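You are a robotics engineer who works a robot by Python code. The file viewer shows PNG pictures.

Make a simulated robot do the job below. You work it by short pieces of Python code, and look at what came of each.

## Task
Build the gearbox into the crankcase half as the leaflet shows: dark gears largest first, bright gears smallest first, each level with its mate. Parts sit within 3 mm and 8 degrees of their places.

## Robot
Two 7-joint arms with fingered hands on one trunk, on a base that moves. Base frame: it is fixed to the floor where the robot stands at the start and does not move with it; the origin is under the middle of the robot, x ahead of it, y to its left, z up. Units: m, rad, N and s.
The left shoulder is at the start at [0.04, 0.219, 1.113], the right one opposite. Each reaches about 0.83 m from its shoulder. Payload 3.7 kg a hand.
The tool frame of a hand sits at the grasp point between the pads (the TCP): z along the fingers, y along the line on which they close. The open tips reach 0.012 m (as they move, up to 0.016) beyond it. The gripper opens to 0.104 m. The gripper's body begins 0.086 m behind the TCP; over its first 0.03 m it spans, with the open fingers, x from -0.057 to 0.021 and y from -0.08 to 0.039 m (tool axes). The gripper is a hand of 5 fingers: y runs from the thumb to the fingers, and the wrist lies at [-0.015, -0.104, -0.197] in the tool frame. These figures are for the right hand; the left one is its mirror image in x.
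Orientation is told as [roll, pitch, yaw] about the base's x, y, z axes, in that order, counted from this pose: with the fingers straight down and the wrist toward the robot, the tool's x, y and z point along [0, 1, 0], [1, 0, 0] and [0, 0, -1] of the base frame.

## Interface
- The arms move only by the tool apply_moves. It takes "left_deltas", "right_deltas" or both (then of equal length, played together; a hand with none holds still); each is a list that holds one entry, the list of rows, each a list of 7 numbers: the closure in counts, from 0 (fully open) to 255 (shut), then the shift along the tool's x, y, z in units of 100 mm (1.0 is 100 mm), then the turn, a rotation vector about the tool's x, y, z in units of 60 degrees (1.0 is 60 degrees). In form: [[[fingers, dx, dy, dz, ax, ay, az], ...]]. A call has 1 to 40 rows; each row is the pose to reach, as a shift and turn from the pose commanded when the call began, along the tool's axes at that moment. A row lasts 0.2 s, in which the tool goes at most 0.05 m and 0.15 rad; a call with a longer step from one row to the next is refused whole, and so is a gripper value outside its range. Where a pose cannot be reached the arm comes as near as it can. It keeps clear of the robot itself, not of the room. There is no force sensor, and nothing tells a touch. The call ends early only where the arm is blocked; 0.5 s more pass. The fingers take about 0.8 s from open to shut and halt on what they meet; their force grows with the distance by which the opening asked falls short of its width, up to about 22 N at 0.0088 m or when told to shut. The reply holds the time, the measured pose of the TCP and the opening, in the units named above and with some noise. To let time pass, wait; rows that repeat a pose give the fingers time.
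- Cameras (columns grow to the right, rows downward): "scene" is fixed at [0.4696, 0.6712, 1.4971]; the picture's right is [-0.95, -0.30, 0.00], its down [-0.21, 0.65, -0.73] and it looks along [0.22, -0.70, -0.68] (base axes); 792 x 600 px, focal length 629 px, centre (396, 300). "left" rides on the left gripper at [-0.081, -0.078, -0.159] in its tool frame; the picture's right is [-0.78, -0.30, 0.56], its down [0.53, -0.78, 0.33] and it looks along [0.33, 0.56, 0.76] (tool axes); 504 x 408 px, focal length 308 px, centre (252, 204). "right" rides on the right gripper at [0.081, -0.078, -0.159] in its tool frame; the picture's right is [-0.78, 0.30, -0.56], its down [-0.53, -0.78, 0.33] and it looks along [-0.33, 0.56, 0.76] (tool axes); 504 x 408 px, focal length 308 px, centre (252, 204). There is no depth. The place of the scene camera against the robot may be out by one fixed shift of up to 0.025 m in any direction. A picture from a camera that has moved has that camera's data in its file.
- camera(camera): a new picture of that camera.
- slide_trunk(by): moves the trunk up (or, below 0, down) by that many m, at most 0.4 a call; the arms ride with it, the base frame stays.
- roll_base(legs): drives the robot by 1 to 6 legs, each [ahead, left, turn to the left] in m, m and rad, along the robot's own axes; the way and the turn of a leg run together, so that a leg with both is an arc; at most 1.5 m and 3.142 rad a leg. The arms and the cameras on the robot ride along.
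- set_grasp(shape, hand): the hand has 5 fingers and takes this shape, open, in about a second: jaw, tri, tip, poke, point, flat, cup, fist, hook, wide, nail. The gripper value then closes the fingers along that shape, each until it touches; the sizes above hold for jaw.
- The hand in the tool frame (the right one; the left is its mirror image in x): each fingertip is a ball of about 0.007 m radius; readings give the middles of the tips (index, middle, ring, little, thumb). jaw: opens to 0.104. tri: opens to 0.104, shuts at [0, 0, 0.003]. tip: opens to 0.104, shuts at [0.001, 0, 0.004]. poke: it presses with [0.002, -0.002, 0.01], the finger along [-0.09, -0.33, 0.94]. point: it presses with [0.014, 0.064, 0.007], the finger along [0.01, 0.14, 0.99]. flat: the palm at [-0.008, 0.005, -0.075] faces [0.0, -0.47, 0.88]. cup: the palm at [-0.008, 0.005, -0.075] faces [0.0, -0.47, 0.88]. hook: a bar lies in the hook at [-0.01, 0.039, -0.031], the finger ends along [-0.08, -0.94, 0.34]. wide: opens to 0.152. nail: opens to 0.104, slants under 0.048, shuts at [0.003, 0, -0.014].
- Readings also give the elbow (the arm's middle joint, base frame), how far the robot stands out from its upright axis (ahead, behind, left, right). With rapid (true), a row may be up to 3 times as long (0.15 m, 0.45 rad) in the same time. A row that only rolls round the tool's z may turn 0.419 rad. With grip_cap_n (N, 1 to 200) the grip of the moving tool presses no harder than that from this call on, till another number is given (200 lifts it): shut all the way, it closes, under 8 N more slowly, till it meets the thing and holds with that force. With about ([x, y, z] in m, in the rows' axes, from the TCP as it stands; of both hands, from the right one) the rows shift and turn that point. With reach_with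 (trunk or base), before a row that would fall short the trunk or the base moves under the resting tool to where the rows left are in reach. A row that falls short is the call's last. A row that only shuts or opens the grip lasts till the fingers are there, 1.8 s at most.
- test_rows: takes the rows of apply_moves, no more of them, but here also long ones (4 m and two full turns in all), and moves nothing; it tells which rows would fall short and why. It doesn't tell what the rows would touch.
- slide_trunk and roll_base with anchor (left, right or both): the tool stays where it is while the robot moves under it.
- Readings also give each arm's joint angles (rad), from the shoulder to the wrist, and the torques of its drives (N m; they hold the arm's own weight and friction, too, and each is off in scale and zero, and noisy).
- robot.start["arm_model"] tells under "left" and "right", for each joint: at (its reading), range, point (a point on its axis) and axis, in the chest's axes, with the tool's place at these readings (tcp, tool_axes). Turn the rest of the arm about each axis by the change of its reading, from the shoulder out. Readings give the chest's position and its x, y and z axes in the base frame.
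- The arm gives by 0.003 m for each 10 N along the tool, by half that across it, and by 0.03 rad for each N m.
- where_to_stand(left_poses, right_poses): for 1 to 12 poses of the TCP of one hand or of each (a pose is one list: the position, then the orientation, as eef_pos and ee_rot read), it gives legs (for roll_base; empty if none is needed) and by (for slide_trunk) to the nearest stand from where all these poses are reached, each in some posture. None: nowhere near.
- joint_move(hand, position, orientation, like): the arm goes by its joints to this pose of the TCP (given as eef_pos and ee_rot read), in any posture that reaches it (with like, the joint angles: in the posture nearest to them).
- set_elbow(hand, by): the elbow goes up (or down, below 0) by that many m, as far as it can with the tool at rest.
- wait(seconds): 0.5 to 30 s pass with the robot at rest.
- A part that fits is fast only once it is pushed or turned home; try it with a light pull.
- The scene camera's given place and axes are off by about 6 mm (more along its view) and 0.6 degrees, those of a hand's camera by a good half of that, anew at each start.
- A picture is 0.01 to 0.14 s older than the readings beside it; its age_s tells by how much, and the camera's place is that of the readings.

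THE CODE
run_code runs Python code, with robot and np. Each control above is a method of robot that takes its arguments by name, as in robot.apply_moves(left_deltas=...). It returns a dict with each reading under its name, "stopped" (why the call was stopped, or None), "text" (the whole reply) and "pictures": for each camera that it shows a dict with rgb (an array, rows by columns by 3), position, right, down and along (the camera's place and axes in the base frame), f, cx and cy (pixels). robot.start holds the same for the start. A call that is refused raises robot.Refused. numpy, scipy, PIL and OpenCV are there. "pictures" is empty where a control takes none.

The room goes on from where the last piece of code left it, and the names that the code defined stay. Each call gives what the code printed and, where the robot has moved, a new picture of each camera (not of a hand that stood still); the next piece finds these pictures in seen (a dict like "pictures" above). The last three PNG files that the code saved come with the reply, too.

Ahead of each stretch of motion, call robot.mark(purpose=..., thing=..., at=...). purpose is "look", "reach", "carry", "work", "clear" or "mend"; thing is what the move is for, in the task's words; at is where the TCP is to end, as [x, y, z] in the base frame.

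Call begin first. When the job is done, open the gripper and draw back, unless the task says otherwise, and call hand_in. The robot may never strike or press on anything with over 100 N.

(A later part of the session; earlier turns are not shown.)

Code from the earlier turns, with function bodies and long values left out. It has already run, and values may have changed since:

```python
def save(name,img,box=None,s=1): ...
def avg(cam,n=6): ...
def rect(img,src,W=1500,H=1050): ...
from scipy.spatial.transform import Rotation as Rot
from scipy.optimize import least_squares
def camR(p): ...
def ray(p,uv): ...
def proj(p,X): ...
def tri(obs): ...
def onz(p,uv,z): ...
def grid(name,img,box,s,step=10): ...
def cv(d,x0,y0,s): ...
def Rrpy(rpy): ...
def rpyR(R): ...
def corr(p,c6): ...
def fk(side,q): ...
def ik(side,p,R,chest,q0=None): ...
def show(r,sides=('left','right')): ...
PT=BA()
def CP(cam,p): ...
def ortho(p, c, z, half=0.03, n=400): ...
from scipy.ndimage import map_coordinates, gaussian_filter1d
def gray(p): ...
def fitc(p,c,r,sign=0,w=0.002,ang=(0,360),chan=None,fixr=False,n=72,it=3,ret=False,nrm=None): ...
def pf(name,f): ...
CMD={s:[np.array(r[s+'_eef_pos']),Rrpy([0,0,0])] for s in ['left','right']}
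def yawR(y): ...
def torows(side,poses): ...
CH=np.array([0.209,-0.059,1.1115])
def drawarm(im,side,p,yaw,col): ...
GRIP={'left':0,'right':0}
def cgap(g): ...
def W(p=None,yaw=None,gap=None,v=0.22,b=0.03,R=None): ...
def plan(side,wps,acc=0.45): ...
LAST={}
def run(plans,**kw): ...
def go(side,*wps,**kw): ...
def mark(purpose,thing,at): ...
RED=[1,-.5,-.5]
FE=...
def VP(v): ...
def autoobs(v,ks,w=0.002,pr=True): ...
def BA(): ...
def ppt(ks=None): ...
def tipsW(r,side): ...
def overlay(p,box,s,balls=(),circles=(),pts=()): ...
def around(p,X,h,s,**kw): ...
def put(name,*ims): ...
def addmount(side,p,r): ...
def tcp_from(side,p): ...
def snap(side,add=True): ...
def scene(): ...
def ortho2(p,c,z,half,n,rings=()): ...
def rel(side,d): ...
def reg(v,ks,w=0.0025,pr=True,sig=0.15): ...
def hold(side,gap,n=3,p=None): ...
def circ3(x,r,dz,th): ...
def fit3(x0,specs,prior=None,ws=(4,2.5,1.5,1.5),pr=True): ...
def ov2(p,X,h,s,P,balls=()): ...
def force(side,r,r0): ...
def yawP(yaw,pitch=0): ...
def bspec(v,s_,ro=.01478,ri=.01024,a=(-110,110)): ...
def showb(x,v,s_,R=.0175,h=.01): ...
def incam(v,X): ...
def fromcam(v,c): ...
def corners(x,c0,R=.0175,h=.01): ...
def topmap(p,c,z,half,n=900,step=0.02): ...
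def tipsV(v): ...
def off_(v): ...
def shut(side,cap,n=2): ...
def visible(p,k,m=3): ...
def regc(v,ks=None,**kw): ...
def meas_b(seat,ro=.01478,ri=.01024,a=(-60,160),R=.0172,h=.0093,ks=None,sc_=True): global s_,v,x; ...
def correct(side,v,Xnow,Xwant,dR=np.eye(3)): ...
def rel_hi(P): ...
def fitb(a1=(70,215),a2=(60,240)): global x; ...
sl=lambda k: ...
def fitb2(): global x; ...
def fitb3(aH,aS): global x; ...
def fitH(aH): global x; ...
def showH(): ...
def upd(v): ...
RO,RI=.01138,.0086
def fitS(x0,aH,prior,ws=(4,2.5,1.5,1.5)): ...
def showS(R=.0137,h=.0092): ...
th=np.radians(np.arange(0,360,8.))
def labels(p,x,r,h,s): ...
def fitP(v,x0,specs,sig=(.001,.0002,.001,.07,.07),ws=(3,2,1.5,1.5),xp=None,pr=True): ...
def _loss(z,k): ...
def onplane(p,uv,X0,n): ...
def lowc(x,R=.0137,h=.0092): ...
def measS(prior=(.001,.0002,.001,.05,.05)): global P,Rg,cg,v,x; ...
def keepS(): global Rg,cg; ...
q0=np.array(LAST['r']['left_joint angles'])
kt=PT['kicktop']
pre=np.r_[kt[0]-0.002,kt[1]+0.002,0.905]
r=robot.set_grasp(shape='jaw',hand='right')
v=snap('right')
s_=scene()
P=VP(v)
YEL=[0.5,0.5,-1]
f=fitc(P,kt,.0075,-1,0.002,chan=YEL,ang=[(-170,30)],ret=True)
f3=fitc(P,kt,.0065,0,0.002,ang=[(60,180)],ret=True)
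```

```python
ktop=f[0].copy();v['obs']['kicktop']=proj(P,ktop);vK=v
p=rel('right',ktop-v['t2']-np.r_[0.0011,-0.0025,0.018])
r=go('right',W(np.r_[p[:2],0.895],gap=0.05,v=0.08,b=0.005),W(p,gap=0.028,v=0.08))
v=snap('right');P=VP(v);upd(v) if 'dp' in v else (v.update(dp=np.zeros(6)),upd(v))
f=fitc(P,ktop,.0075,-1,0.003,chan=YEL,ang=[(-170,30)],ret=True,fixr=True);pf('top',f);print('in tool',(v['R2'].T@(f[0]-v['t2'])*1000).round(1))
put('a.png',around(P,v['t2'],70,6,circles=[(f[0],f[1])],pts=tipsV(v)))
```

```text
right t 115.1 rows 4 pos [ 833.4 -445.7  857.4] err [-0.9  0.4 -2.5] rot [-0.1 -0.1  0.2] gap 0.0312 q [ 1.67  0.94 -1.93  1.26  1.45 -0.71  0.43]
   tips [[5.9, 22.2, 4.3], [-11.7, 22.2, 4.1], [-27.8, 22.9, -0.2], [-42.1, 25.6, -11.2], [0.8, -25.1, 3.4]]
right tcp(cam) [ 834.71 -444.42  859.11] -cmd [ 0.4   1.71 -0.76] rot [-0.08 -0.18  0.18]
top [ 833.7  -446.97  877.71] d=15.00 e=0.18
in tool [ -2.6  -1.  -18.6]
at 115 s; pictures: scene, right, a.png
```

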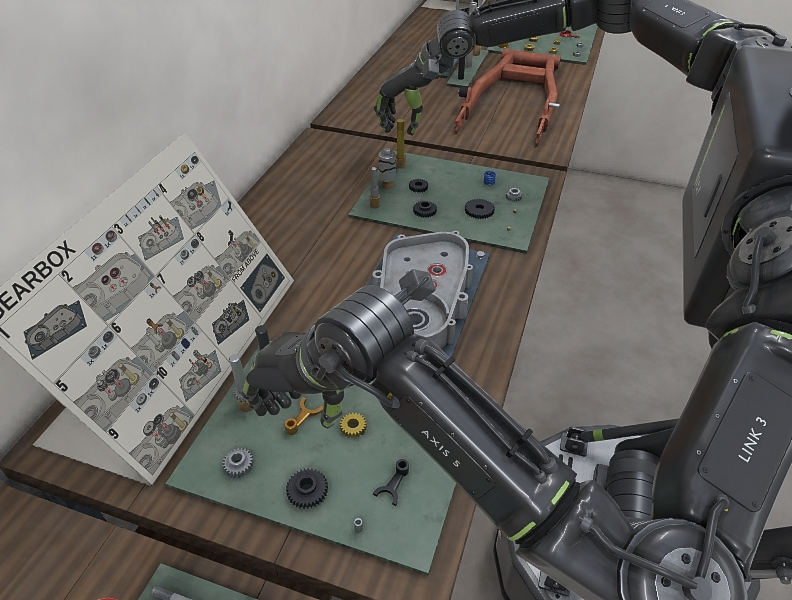

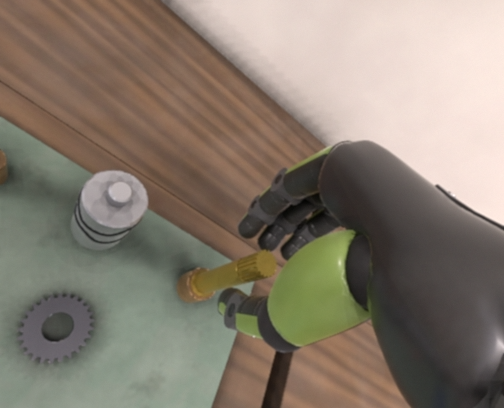

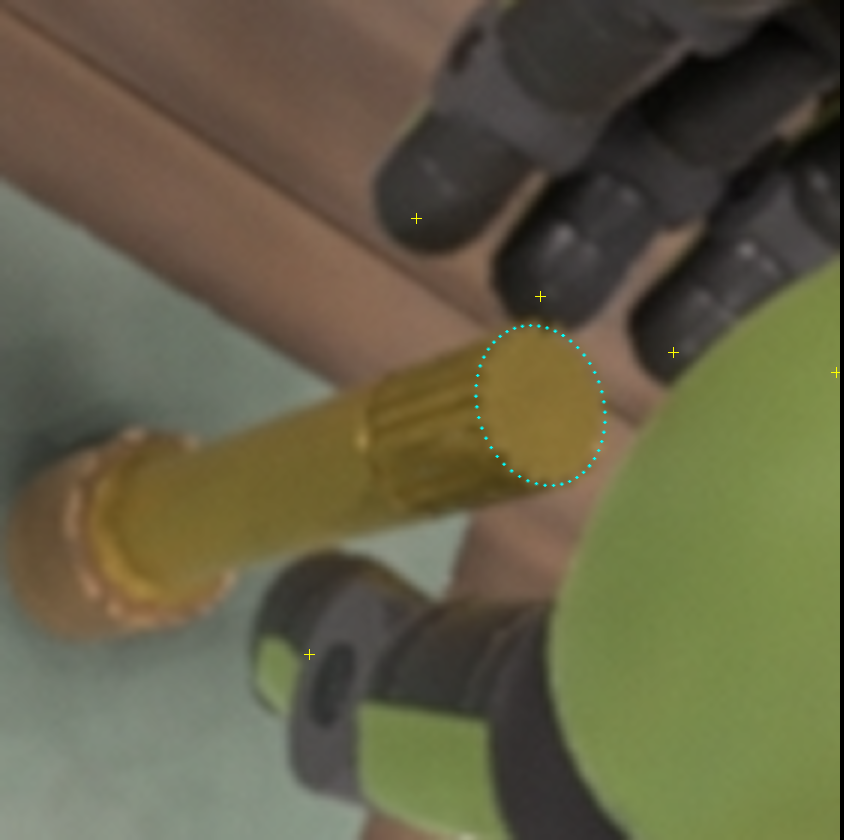

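```python
vK2=v
p=rel('right',[-0.0015,0,0]);R=CMD['right'][1]
r=run({'right':[(p,R,cgap(0.022)),(p,R,255),(p,R,255)]},grip_cap_n=9)
v=snap('right');v['dp']=np.zeros(6);upd(v);P=VP(v)
f=fitc(P,ktop,.0075,-1,0.003,chan=YEL,ang=[(-170,30)],ret=True,fixr=True);pf('top',f);print('in tool',(v['R2'].T@(f[0]-v['t2'])*1000).round(1))
put('a.png',around(P,v['t2'],70,6,circles=[(f[0],f[1])],pts=tipsV(v)))
```

```text
right t 116.8 rows 3 pos [ 833.4 -444.8  859.1] err [ 0.6  1.3 -0.8] rot [-0.1 -0.1  0.2] gap 0.0062 q [ 1.68  0.95 -1.93  1.27  1.44 -0.72  0.44]
   tips [[6.0, 8.4, 4.1], [-10.7, 12.1, 5.5], [-26.7, 3.5, 0.1], [-43.0, 5.7, -12.3], [-0.3, -11.7, 3.3]]
right tcp(cam) [ 833.27 -444.99  859.21] -cmd [ 0.46  1.15 -0.65] rot [-0.11 -0.3   0.2 ]
top [ 835.85 -448.38  877.71] d=15.00 e=0.32
in tool [ -3.4   2.7 -18.5]
at 117 s; pictures: scene, right, a.png
```

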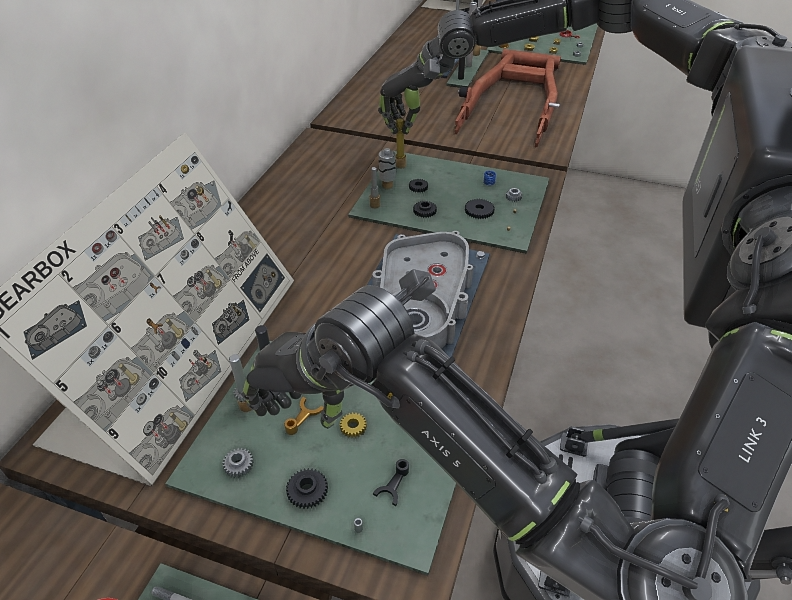

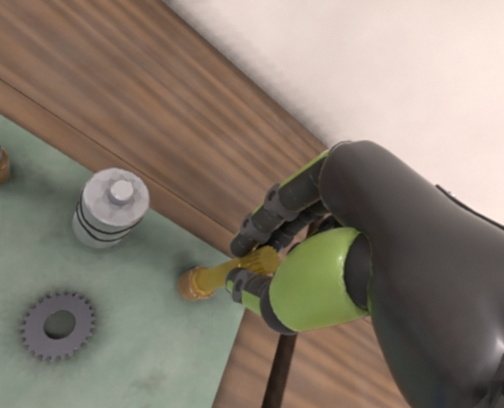

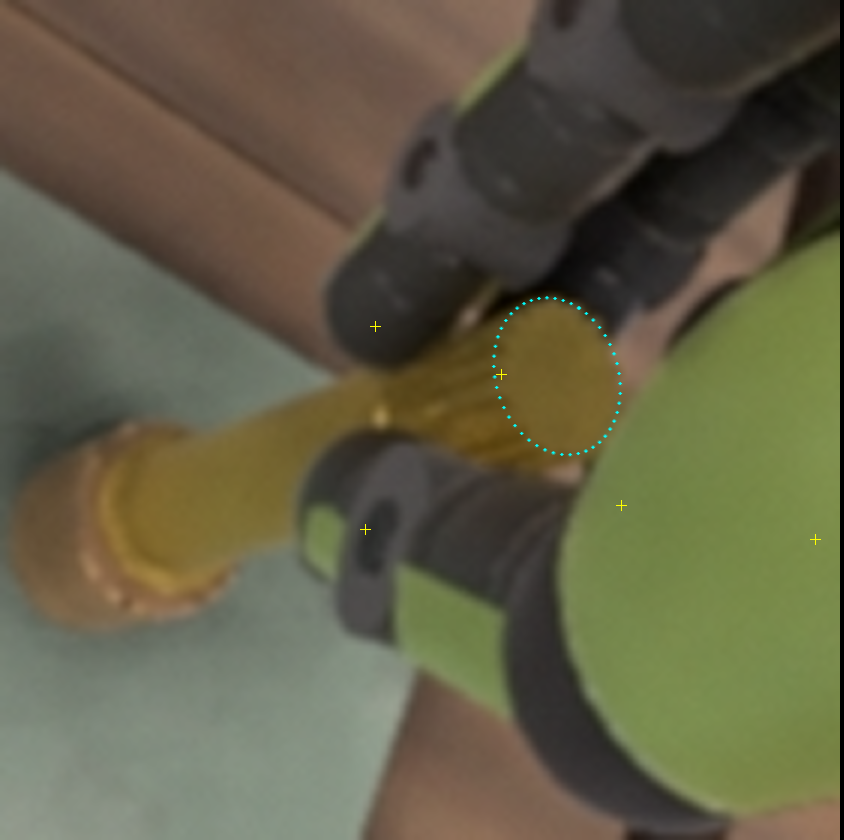

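```python
vK3=v;ktool=v['R2'].T@(f[0]-v['t2'])
p0=CMD['right'][0].copy()
tg=np.r_[PT['kick'][:2]-np.r_[0.001,-0.0025]-np.r_[0.0005,0.001],0.894]
mark('carry','yellow kick shaft',np.r_[tg[:2],0.872])
r=go('right',W(p0+np.r_[0,0,0.035],v=0.07,b=0.008),W((0.81,-0.42,0.925),v=0.18),W(tg+np.r_[0.012,-0.02,0.032],v=0.2),W(tg,v=0.08));free=r
v=snap('right');s_=scene();S=VP(s_);P=VP(v)
save('b.png',v['p']['rgb'],None,2)
put('a.png',around(P,PT['kick']+np.r_[0,0,.02],50,8,circles=[(PT['kick'],.0066)]),around(S,PT['kick']+np.r_[0,0,.03],40,10,circles=[(PT['kick'],.0066)]))
```

```text
right t 120.7 rows 14 pos [ 658.2 -155.1  895.1] err [ 0.3 -2.2  1.1] rot [0.2 0.2 0.1] gap 0.005 q [ 1.8   0.64 -1.91  2.16  0.95 -1.3   1.67]
   tips [[6.1, 8.4, 2.8], [-11.2, 10.6, 4.4], [-26.7, 3.5, 0.1], [-43.5, 4.8, -11.4], [1.4, -11.1, 2.9]]
right tcp(cam) [ 659.13 -154.23  895.13] -cmd [ 1.24 -1.34  1.13] rot [0.17 0.21 0.05]
at 121 s; pictures: scene, right, b.png, a.png
```

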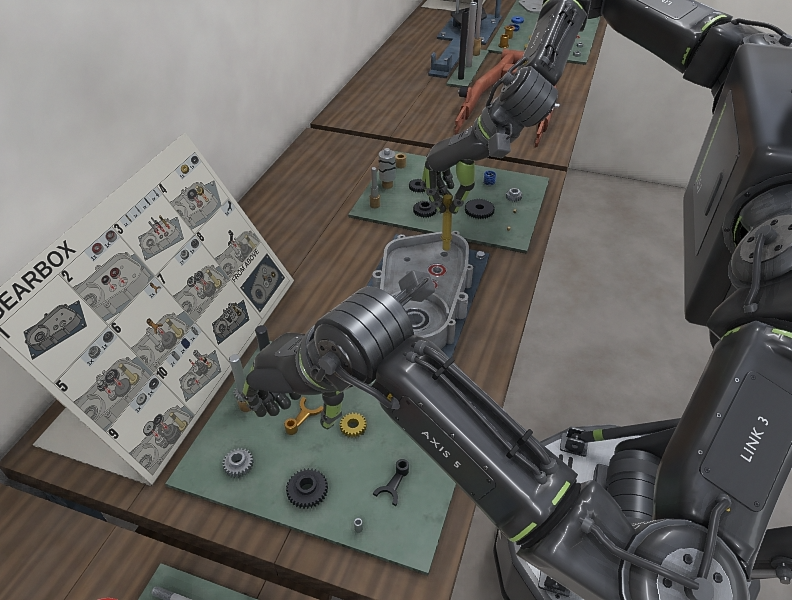

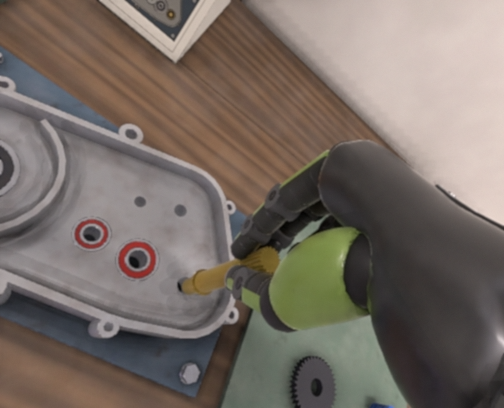

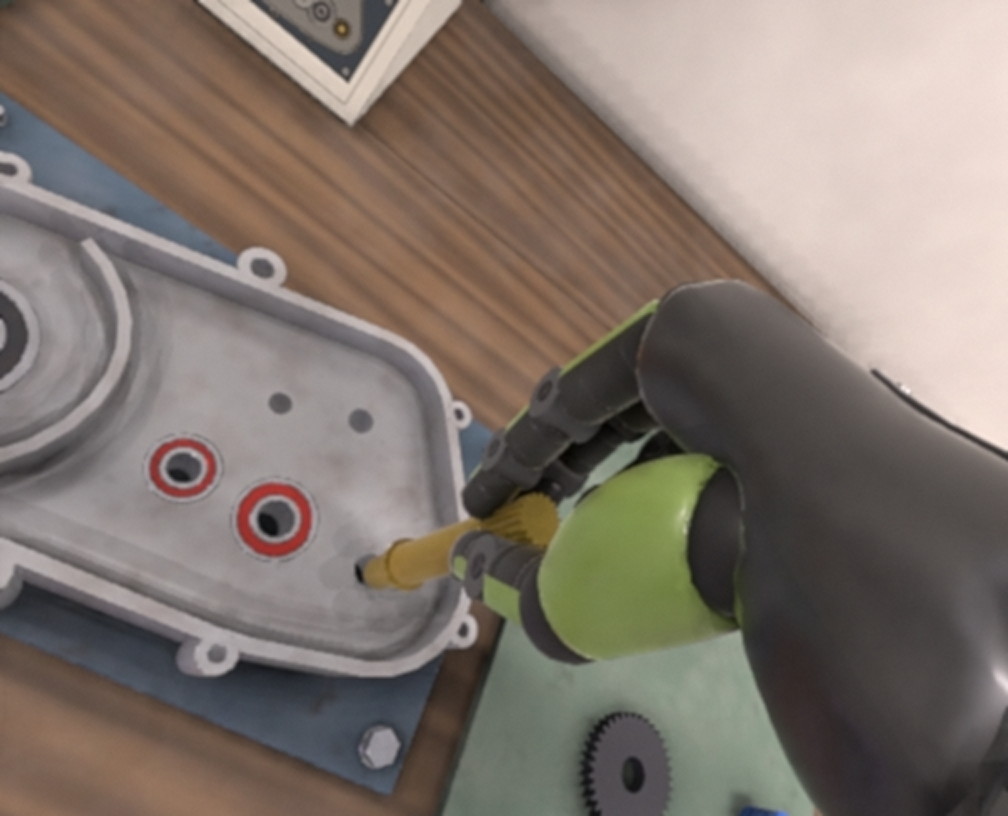

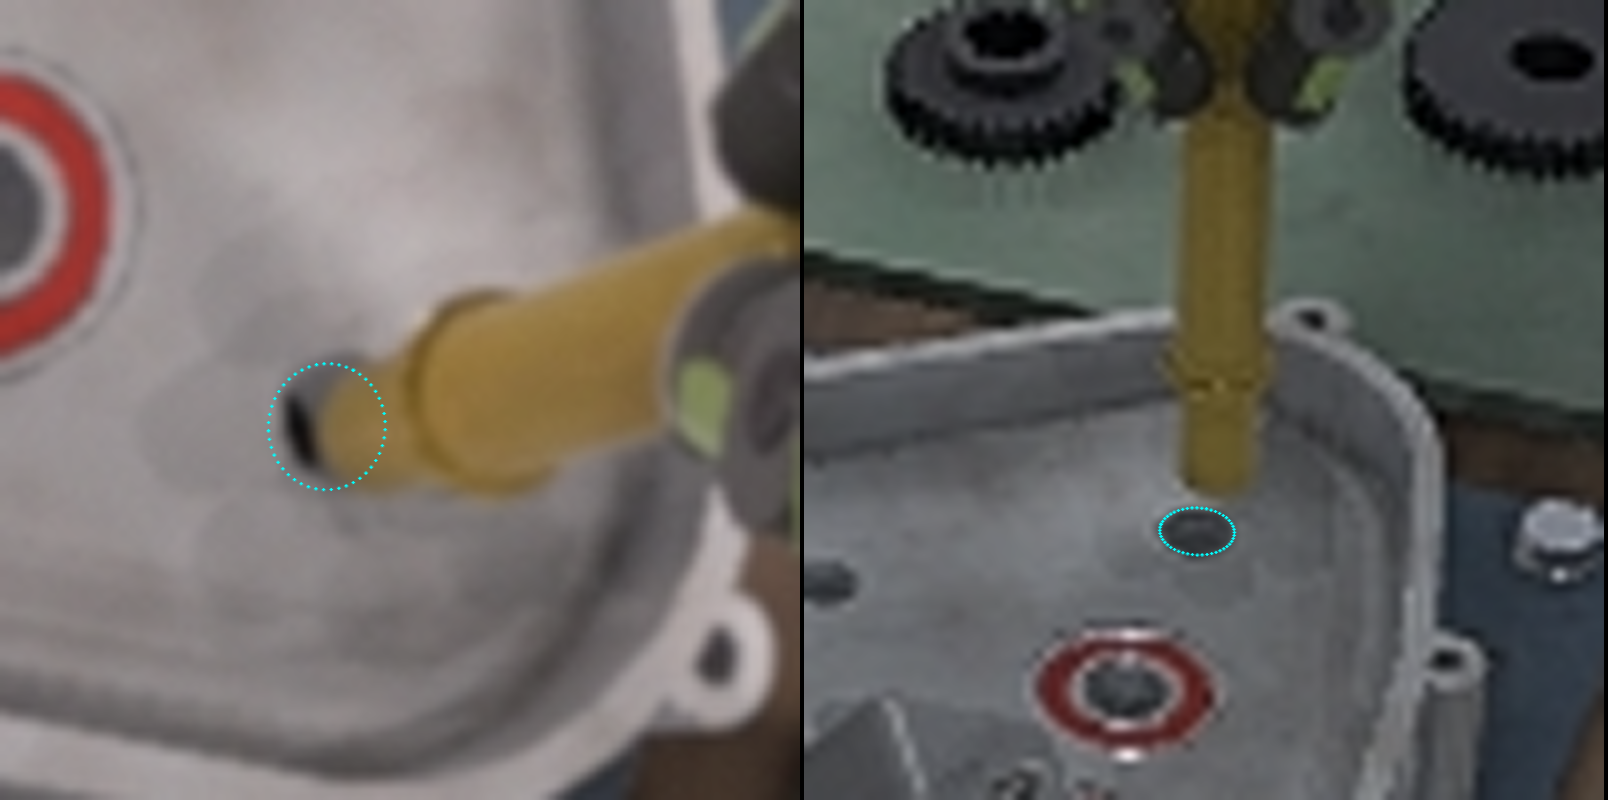

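```python
def axisn(x): return Rot.from_rotvec([x[3],x[4],0]).as_matrix()[:,2]
def silpts(p,x,r,hs,sd):
    n=axisn(x);C=x[:3]+np.outer(hs,n);d=p['position']-C;d-=np.outer(d@n,n);L=np.linalg.norm(d,axis=1)[:,None];d/=L
    s=np.cross(n,d)*sd;ca=r/L
    return C+r*(d*ca+s*np.sqrt(1-ca**2))
def model(p,x,it):
    """it: ('s',r,h0,h1,side) a side line; ('a',r,h,a0,a1) an arc, angles counted from the direction to the camera"""
    if it[0]=='s':
        hs=np.linspace(it[2],it[3],max(4,int(abs(it[3]-it[2])/0.0015)));X=silpts(p,x,it[1],hs,it[4]);X2=silpts(p,x,it[1],hs+1e-4,it[4]);X3=silpts(p,x,it[1]*1.02,hs,it[4])
    else:
        d=p['position']-x[:3];a=np.arctan2(d[1],d[0])+np.radians(np.arange(it[3],it[4]+.1,8.))
        X=circ3(x,it[1],it[2],a);X2=circ3(x,it[1],it[2],a+.01);X3=circ3(x,it[1]*1.02,it[2],a)
    return X,X2,X3
def fitM(x0,specs,prior=(.01,.01,.01,.2,.2),ws=(3,2,1.5,1.2),pr=True,ret=False):
    """specs: (picture, item, sign, channel). x = point on axis + tilt"""
    x=np.array(x0,float);xp=x.copy();prior=np.array(prior)
    for w in ws:
        D=[]
        for p,it,sg,ch in specs:
            im=gray(p) if ch is None else p['rgb'].astype(np.float32)@np.array(ch,np.float32)
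            X,X2,X3=model(p,x,it);U=proj(p,X);T=proj(p,X2)-U;N=np.stack([T[:,1],-T[:,0]],-1);N/=np.linalg.norm(N,axis=1)[:,None]
            N*=np.sign(((proj(p,X3)-U)*N).sum(1))[:,None]
            ww=w if p['f']<400 else max(w*0.6,1.0)
            t=np.linspace(-ww,ww,41);Q=U[:,None]+N[:,None]*t[None,:,None]-0.5
            I=map_coordinates(im,[Q[...,1],Q[...,0]],order=3,mode='nearest');G=gaussian_filter1d(I,2,axis=1,order=1,mode='nearest')
            G=np.abs(G) if sg==0 else G*sg;j=G.argmax(1);g=G.max(1);ok=(j>0)&(j<40)&(g>0.4*np.median(g))
            D.append((p,it,ok,N[ok],(U+N*t[j][:,None])[ok]))
        parts=lambda y:[((proj(p,model(p,y,it)[0][ok])-E)*N).sum(1) for p,it,ok,N,E in D]
        s=least_squares(lambda y:np.concatenate(parts(y)+[(y-xp)/prior*0.6]),x,loss=lambda z:_loss(z,5),f_scale=0.25,x_scale=[.001]*3+[.02]*2);x=s.x
    if pr: print('c',(x[:3]*1000).round(2),'tilt deg',np.degrees(x[3:]).round(1),'res',[('%.2f/%d'%(np.median(q),len(q)) if len(q) else '-') for q in parts(x)])
    return x
def drawM(p,x,specs,h,s,X=None,extra=None):
    Pp=[model(q,x,it)[0] for q,it,_,_ in specs if q is p]+([] if extra is None else [extra])
    return ov2(p,x[:3] if X is None else X,h,s,np.vstack(Pp))
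reg(v,['dfar','rod','drum','a','b','c']);P=VP(v)
for k,r_,z_ in [('sin',RO,.7932),('sout',.0145,.7932)]:
    f=fitc(P,np.r_[PT[k][:2],z_],r_,-1,0.002,chan=RED);pf(k,f)
    f=fitc(P,np.r_[PT[k][:2],.7938],r_*0+.0065,1,0.002);pf(' bore',f)
# scene picture against the holes
for k in ['kick','drum','dfar','a','b']:
    f=fitc(S,PT[k],FE[k][0],1,0.002);print(k,(proj(S,f[0])-proj(S,PT[k])).round(2),'d %.1f'%(f[1]*2000))
sp=[(P,('s',.0075,.026,.048,1),-1,YEL),(P,('s',.0075,.026,.048,-1),-1,YEL),(P,('a',.006,.0005,-80,80),-1,YEL),
    (S,('s',.0075,.024,.07,1),-1,YEL),(S,('s',.0075,.024,.07,-1),-1,YEL),(S,('s',.006,.002,.014,1),-1,YEL),(S,('s',.006,.002,.014,-1),-1,YEL),(S,('a',.006,.0005,-60,60),-1,YEL)]
x=fitM(np.r_[PT['kick']+np.r_[-0.003,-0.002,0.013],0,0],sp,ws=(4,3,2,1.5,1.2))
print('off',((x[:3]-PT['kick'])*1000).round(2))
hole=circ3(np.r_[PT['kick'],0,0],.0066,0,th)
put('a.png',drawM(P,x,sp,40,10,X=x[:3]+[0,0,.015],extra=hole),drawM(S,x,sp,35,11,X=x[:3]+[0,0,.03],extra=hole))
```

```text
reg ['dfar', 'rod', 'drum', 'a', 'b', 'c'] res px [-0.09  0.04  0.11  0.02  0.03 -0.06  0.13  0.1  -0.12 -0.16 -0.06  0.07] 
  tcp [ 657.98 -153.62  894.09] -cmd [ 0.08 -0.73  0.09] [0.23 0.31 0.03]
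sin [661.22 -69.19 793.2 ] d=22.47 e=0.06
 bore [661.15 -69.24 793.8 ] d=12.05 e=0.12
sout [ 660.31 -109.33  793.2 ] d=29.15 e=0.12
 bore [ 660.4  -109.37  793.8 ] d=14.89 e=0.06
kick [-0.05  0.11] d 13.3
drum [0.07 0.05] d 11.6
dfar [-0.04  0.03] d 10.1
a [0.11 0.03] d 4.4
b [-0.1  -0.01] d 5.0
c [ 655.84 -153.93  807.33] tilt deg [3.2 2.9] res ['-0.04/12', '-0.02/14', '-0.06/21', '0.11/30', '0.09/30', '0.05/8', '-0.25/8', '0.07/16']
off [-3.55  0.46 13.34]
at 121 s; pictures: a.png
```

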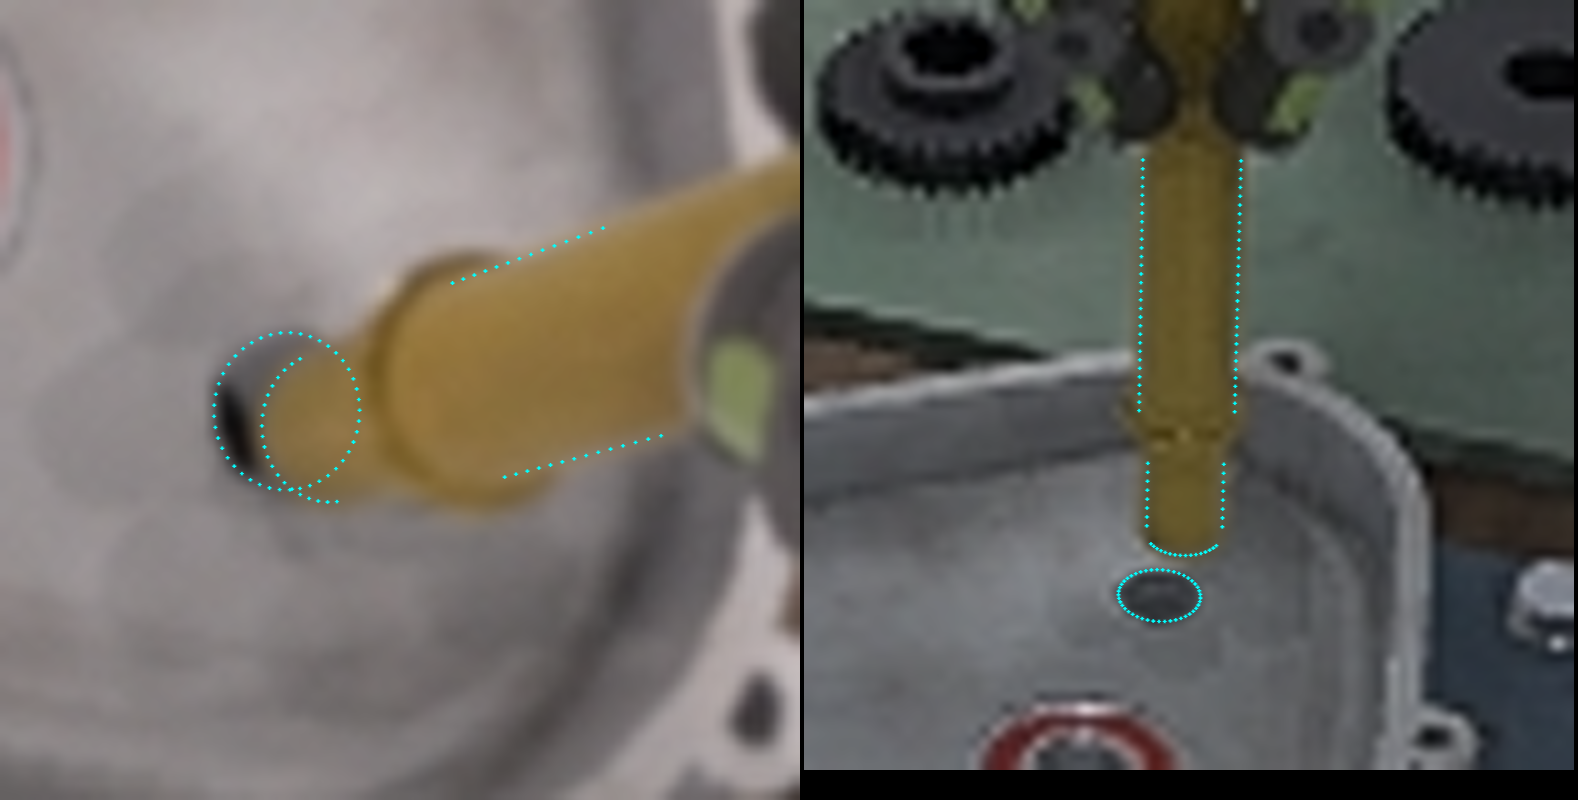

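```python
def aim(side,v,x,target,k=1.0):
    dR=Rot.from_rotvec(-k*np.r_[x[3],x[4],0]).as_matrix()
    return correct(side,v,x[:3],target,dR)
def keepM(v,x):
    v_=VP(v);return incam(v,x[:3]),camR(v_).T@axisn(x)
def predM(v,K):
    n=camR(VP(v))@K[1];return np.r_[fromcam(v,K[0]),-np.arcsin(n[1]),np.arcsin(n[0])]
PT['binR']=np.r_[PT['sin'][:2]+[0.0001,0.0003],.7932];FE['binR']=(.01125,-1,RED)
PT['boutR']=np.r_[PT['sout'][:2]+[0.0001,0.0001],.7932];FE['boutR']=(.01455,-1,RED)
K=keepM(v,x)
p,R=aim('right',v,x,PT['kick']+np.r_[0,0,0.0025])
r=go('right',W(p,R=R,v=0.04));free=r
def spK(P,S): return [(P,('s',.0075,.026,.048,1),-1,YEL),(P,('s',.0075,.026,.048,-1),-1,YEL),(P,('a',.006,.0005,-80,80),-1,YEL),
    (S,('s',.0075,.024,.07,1),-1,YEL),(S,('s',.0075,.024,.07,-1),-1,YEL),(S,('s',.006,.002,.014,1),-1,YEL),(S,('s',.006,.002,.014,-1),-1,YEL),(S,('a',.006,.0005,-60,60),-1,YEL)]
v=snap('right');S=VP(scene());reg(v,['dfar','rod','drum','a','b','c','binR','boutR']);P=VP(v)
sp=spK(P,S);x=fitM(predM(v,K),sp);print('off',((x[:3]-PT['kick'])*1000).round(2))
put('a.png',drawM(P,x,sp,40,10,X=x[:3]+[0,0,.015],extra=hole),drawM(S,x,sp,35,11,X=x[:3]+[0,0,.03],extra=hole))
```

```text
right t 122.0 rows 4 pos [ 657.5 -148.7  883.8] err [ 0.4 -0.2  0.8] rot [-3.3 -2.5  0.2] gap 0.0066 q [ 1.78  0.57 -1.94  2.17  0.87 -1.37  1.72]
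   tips [[5.7, 5.8, 2.7], [-11.2, 10.6, 4.4], [-26.7, 3.5, 0.1], [-43.5, 4.8, -11.4], [1.4, -11.1, 2.9]]
right tcp(cam) [ 657.85 -148.46  883.06] -cmd [0.74 0.05 0.05] rot [-3.31 -2.55  0.07]
reg ['dfar', 'rod', 'drum', 'a', 'b', 'c', 'binR', 'boutR'] res px [-0.04  0.01  0.05 -0.    0.03 -0.07  0.11  0.22 -0.29 -0.24  0.17  0.31
 -0.07 -0.11 -0.02 -0.04] 
  tcp [ 657.71 -148.98  882.61] -cmd [ 0.6  -0.47 -0.4 ] [-3.25 -2.54  0.12]
c [ 659.69 -155.73  795.94] tilt deg [-1.3 -0.2] res ['-0.12/11', '-0.18/14', '-0.05/21', '0.05/30', '-0.00/30', '0.00/8', '-0.05/8', '0.01/16']
off [ 0.3  -1.35  1.95]
at 122 s; pictures: scene, right, a.png
```

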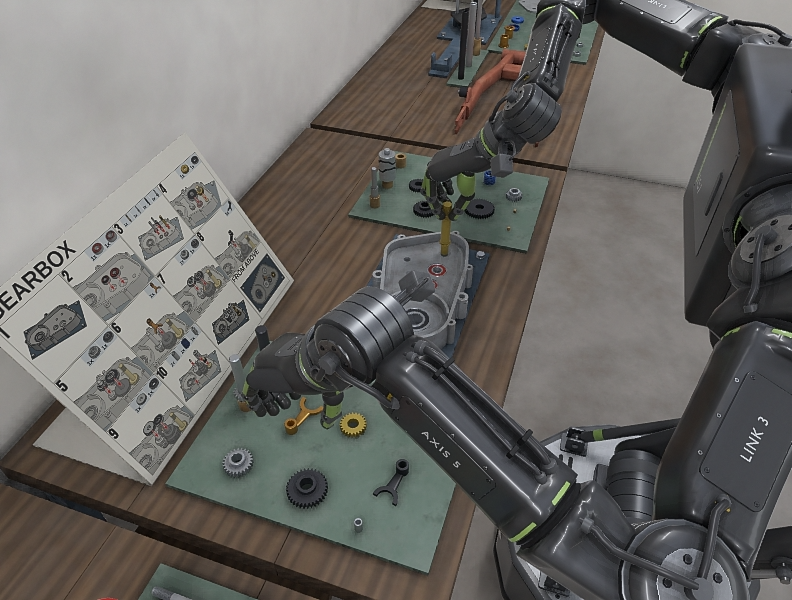

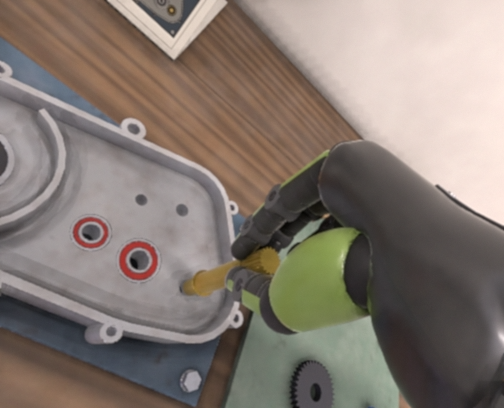

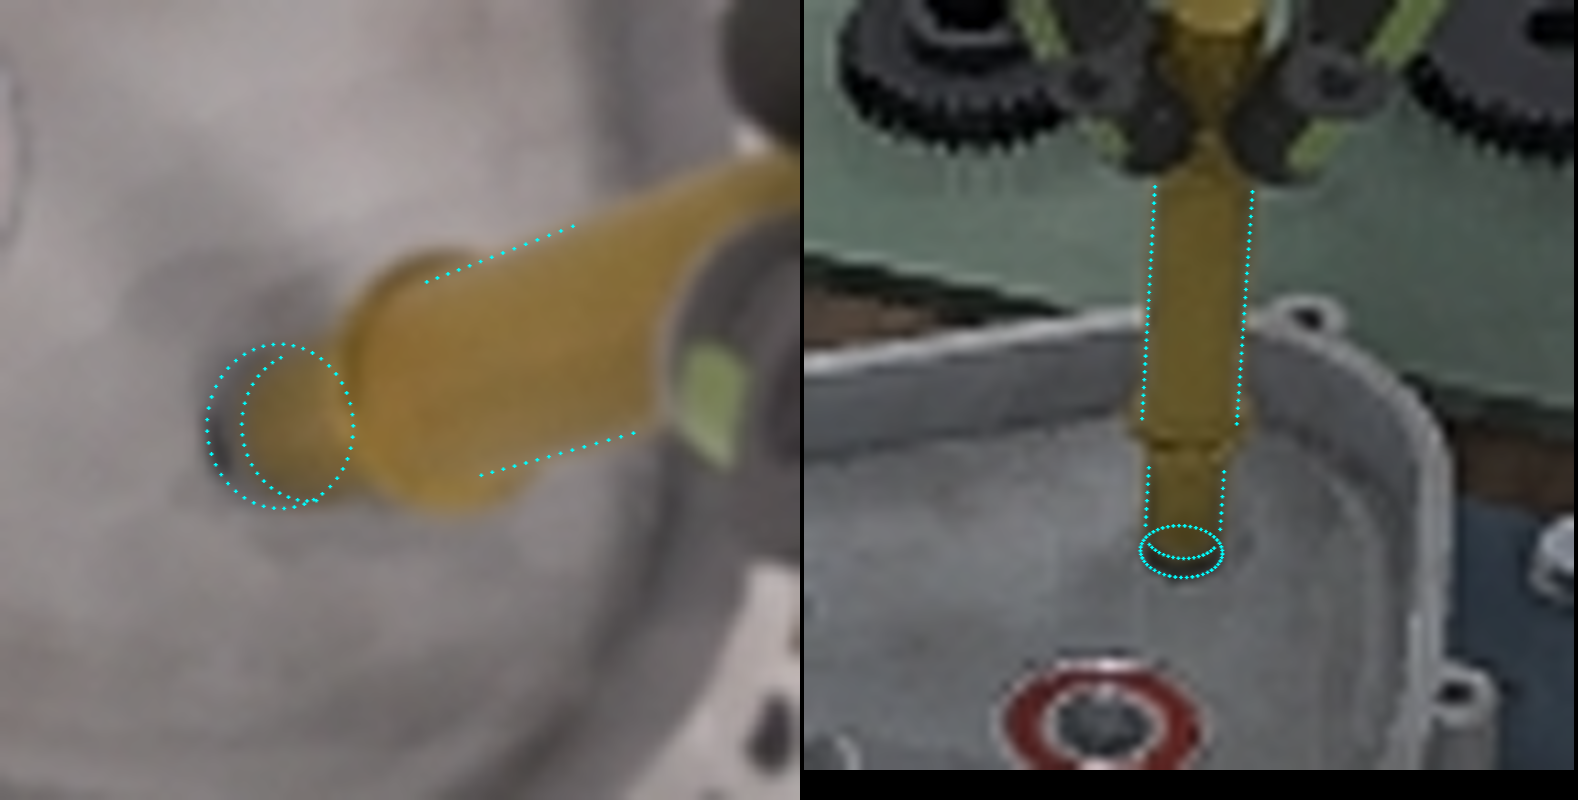

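```python
K=keepM(v,x)
p1,R=aim('right',v,x,PT['kick']+np.r_[0,0,0.0015])
rows=[(p1,R,255),(p1-[0,0,.001],R,255),(p1-[0,0,.004],R,255),(p1-[0,0,.007],R,255)]
r=run({'right':rows});print('F',force('right',r,free).round(1))
v=snap('right');S=VP(scene());reg(v,['dfar','rod','drum','a','b','c','binR','boutR'],pr=False);P=VP(v)
x0=predM(v,K);print('pred',((x0[:3]-PT['kick'])*1000).round(2))
sp=[s for s in spK(P,S) if s[1][0]=='s' and s[1][1]>.007]+[(P,('a',.0093,.019,-110,110),-1,YEL)][:0]
x=fitM(x0,sp,prior=(.005,.005,.0005,.2,.2));print('off',((x[:3]-PT['kick'])*1000).round(2))
put('a.png',drawM(P,x,sp,40,10,X=x[:3]+[0,0,.015],extra=hole),drawM(S,x,sp,35,11,X=x[:3]+[0,0,.03],extra=hole))
```

```text
right t 123.1 rows 4 pos [ 656.1 -151.1  875.4] err [-1.  -2.  -0.3] rot [-1.9 -2.5  0.1] gap 0.0065 q [ 1.76  0.59 -1.94  2.17  0.84 -1.35  1.74]
   tips [[5.7, 5.8, 2.7], [-11.2, 10.6, 4.4], [-26.7, 3.5, 0.1], [-43.5, 4.8, -11.4], [1.0, -11.8, 2.9]]
F [-0.5 -0.3  0.6]
right tcp(cam) [ 658.47 -150.15  875.45] -cmd [ 1.32 -1.08 -0.24] rot [-1.95 -2.49  0.15]
pred [ 0.21 -0.52 -5.13]
c [ 659.83 -157.93  788.86] tilt deg [-3.4 -0.5] res ['0.07/14', '0.09/12', '0.04/30', '0.06/30']
off [ 0.44 -3.54 -5.13]
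at 123 s; pictures: scene, right, a.png
```

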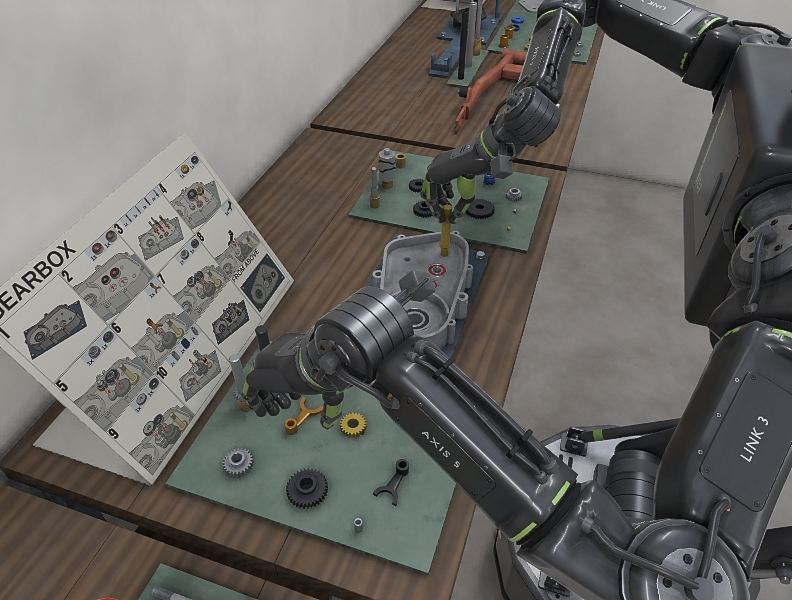

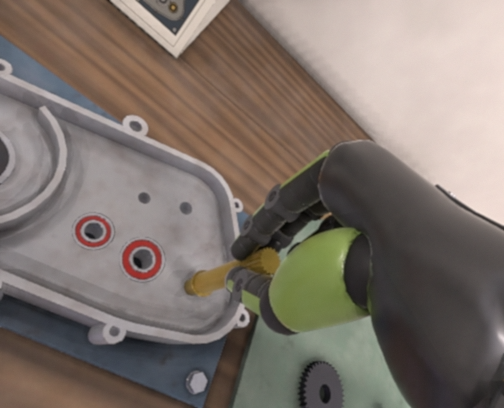

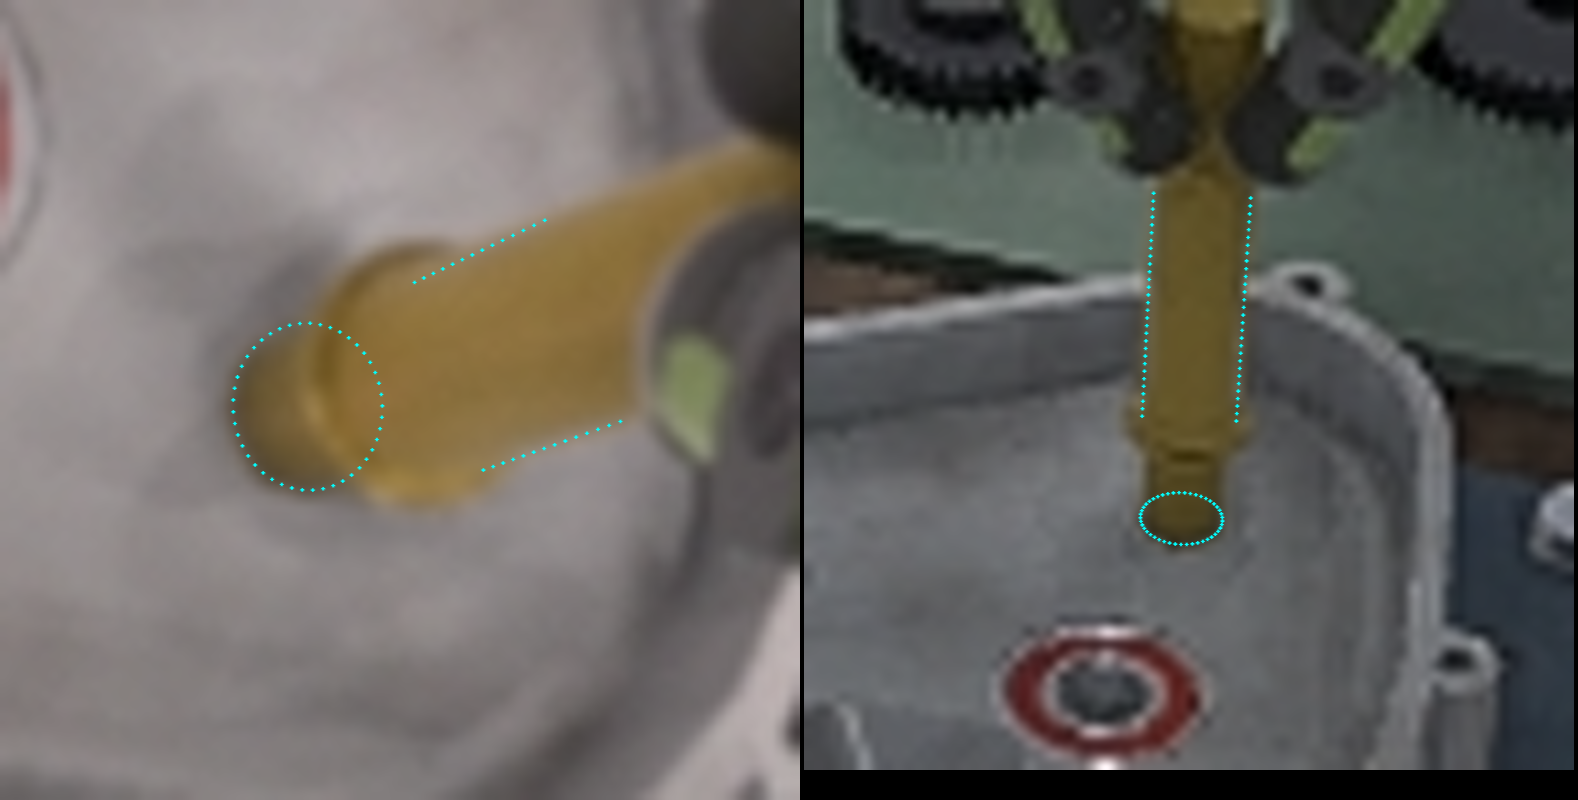

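```python
p,R=CMD['right']
r=run({'right':[(p-[0,0,d],R,255) for d in (.004,.009,.012,.0135,.0135)]});print('F',force('right',r,free).round(1))
v=snap('right');S=VP(scene());reg(v,['dfar','rod','drum','a','b','c','binR','boutR']);P=VP(v)
x0=predM(v,K);print('pred',((x0[:3]-PT['kick'])*1000).round(2))
put('a.png',ov2(P,PT['kick']+[0,0,.01],40,10,circ3(np.r_[PT['kick'],0,0],.0093,0,th)),ov2(S,PT['kick']+[0,0,.02],30,13,circ3(np.r_[PT['kick'],0,0],.0093,0,th)))
```

```text
right t 124.3 rows 5 pos [ 658.3 -149.   862.8] err [1.2 0.1 0.6] rot [-1.9 -2.5  0.1] gap 0.0059 q [ 1.76  0.58 -1.97  2.16  0.82 -1.33  1.76]
   tips [[6.8, 6.1, 3.7], [-11.2, 10.6, 4.4], [-26.7, 3.5, 0.1], [-43.5, 4.8, -11.4], [1.0, -11.8, 2.9]]
F [-0.1  0.2  0.4]
right tcp(cam) [ 658.1  -149.31  861.67] -cmd [ 0.95 -0.23 -0.52] rot [-1.97 -2.53  0.16]
reg ['dfar', 'rod', 'drum', 'a', 'b', 'c', 'binR', 'boutR'] res px [ 0.02 -0.01 -0.01 -0.04 -0.05 -0.06  0.19  0.29 -0.32 -0.16  0.19  0.28
 -0.08 -0.17  0.01 -0.02] 
  tcp [ 658.14 -149.85  861.74] -cmd [ 0.99 -0.77 -0.45] [-1.84 -2.6   0.08]
pred [  0.86  -0.06 -19.09]
at 124 s; pictures: scene, right, a.png
```

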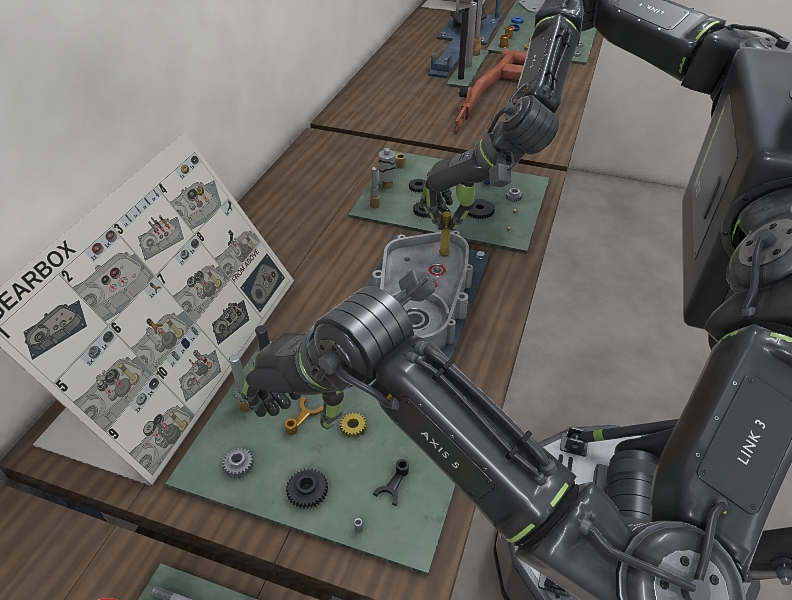

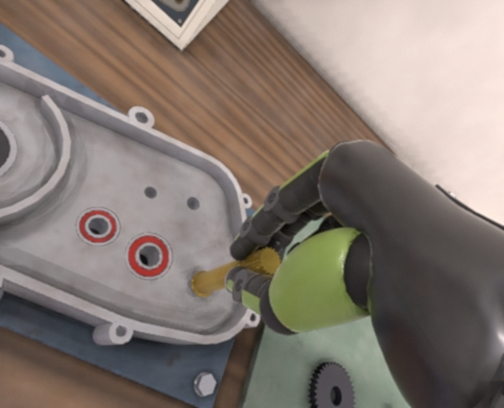

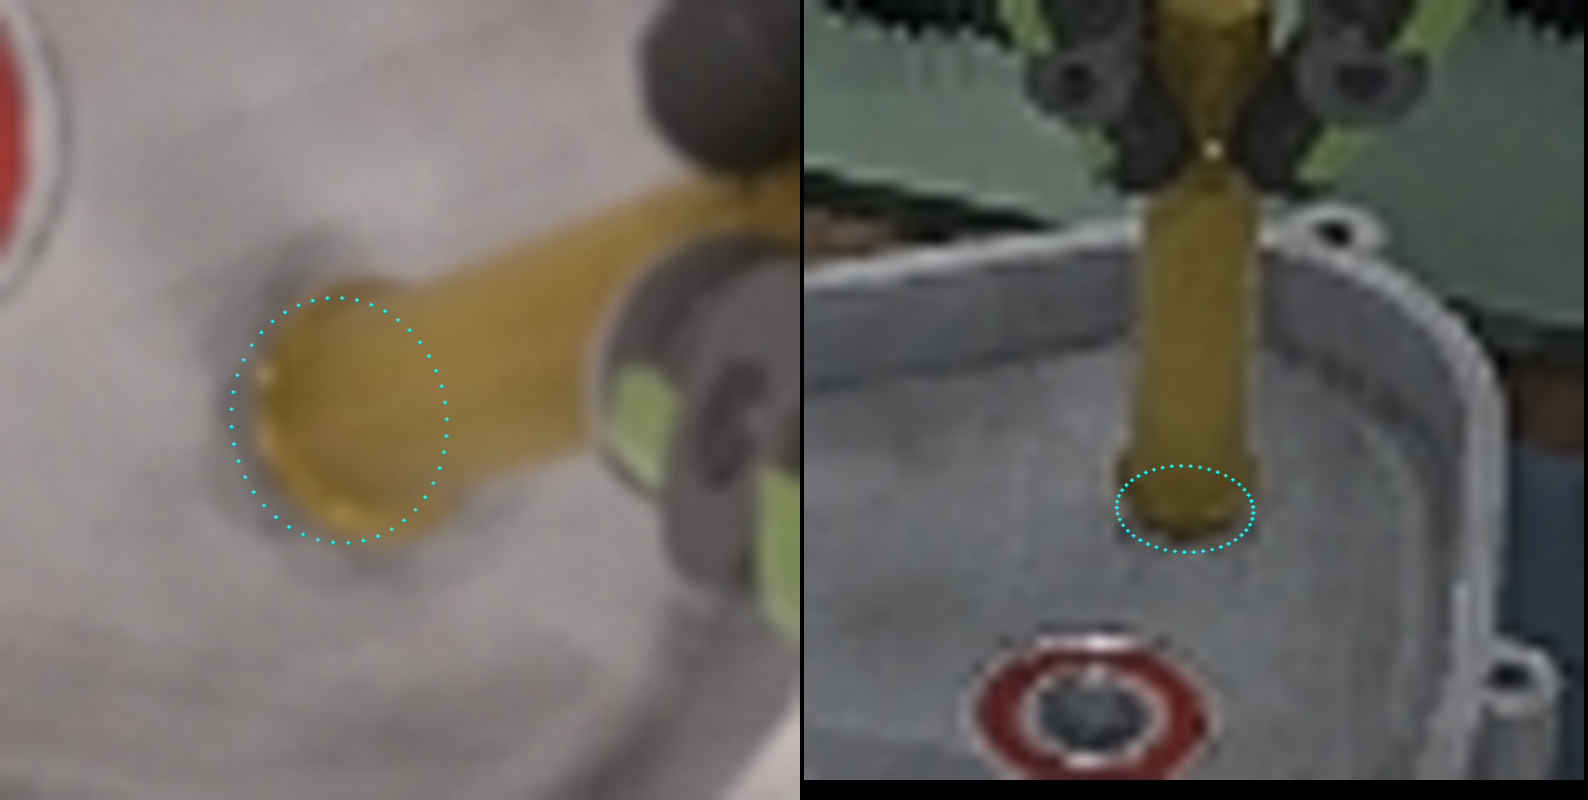

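```python
p,R=CMD['right']
mark('clear','yellow kick shaft',p+np.r_[0,0,0.04])
c=cgap(0.03);pd=p-[0,0,.0015]
r=run({'right':[(pd,R,255),(pd,R,c),(pd,R,c),(pd+[0,0,.006],R,c),(pd+[0.001,0,.022],R,c),(pd+[0.003,-0.002,.040],R,c)]})
v=snap('right');S=VP(scene());reg(v,['dfar','rod','drum','a','b','c','binR','boutR']);P=VP(v)
sp=[(P,('s',.0075,.008,.08,1),-1,YEL),(P,('s',.0075,.008,.08,-1),-1,YEL),(S,('s',.0075,.008,.08,1),-1,YEL),(S,('s',.0075,.008,.08,-1),-1,YEL)]
x=fitM(np.r_[PT['kick'],0,0],sp,prior=(.005,.005,.0001,.2,.2))
n=axisn(x)
ex=np.vstack([circ3(x,.0075,.087,th),circ3(x,.009,.004,th)])
put('a.png',drawM(P,x,sp,60,7,X=x[:3]+[0,0,.05],extra=ex),drawM(S,x,sp,35,12,X=x[:3]+[0,0,.04],extra=ex))
```

```text
right t 126.8 rows 6 pos [ 660.3 -150.9  901.5] err [0.2 0.2 0.8] rot [-1.9 -2.5  0. ] gap 0.0316 q [ 1.83  0.6  -1.92  2.17  0.92 -1.35  1.7 ]
   tips [[5.7, 22.1, 3.7], [-10.6, 22.7, 3.6], [-26.5, 23.1, 0.0], [-43.2, 24.5, -12.0], [-0.8, -23.4, 2.9]]
right tcp(cam) [ 659.53 -151.04  901.23] -cmd [-0.62  0.04  0.54] rot [-1.89 -2.53  0.04]
reg ['dfar', 'rod', 'drum', 'a', 'b', 'c', 'binR', 'boutR'] res px [ 0.13  0.02  0.08  0.02  0.08  0.09 -0.08 -0.05  0.08 -0.37 -0.07  0.12
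 -0.09 -0.05 -0.08  0.05] 
  tcp [ 659.72 -151.08  901.58] -cmd [-0.43 -0.01  0.89] [-1.93 -2.55  0.09]
c [ 659.19 -154.79  793.99] tilt deg [-0.1 -0. ] res ['0.26/48', '0.19/47', '0.03/48', '0.14/48']
at 127 s; pictures: scene, right, a.png
```

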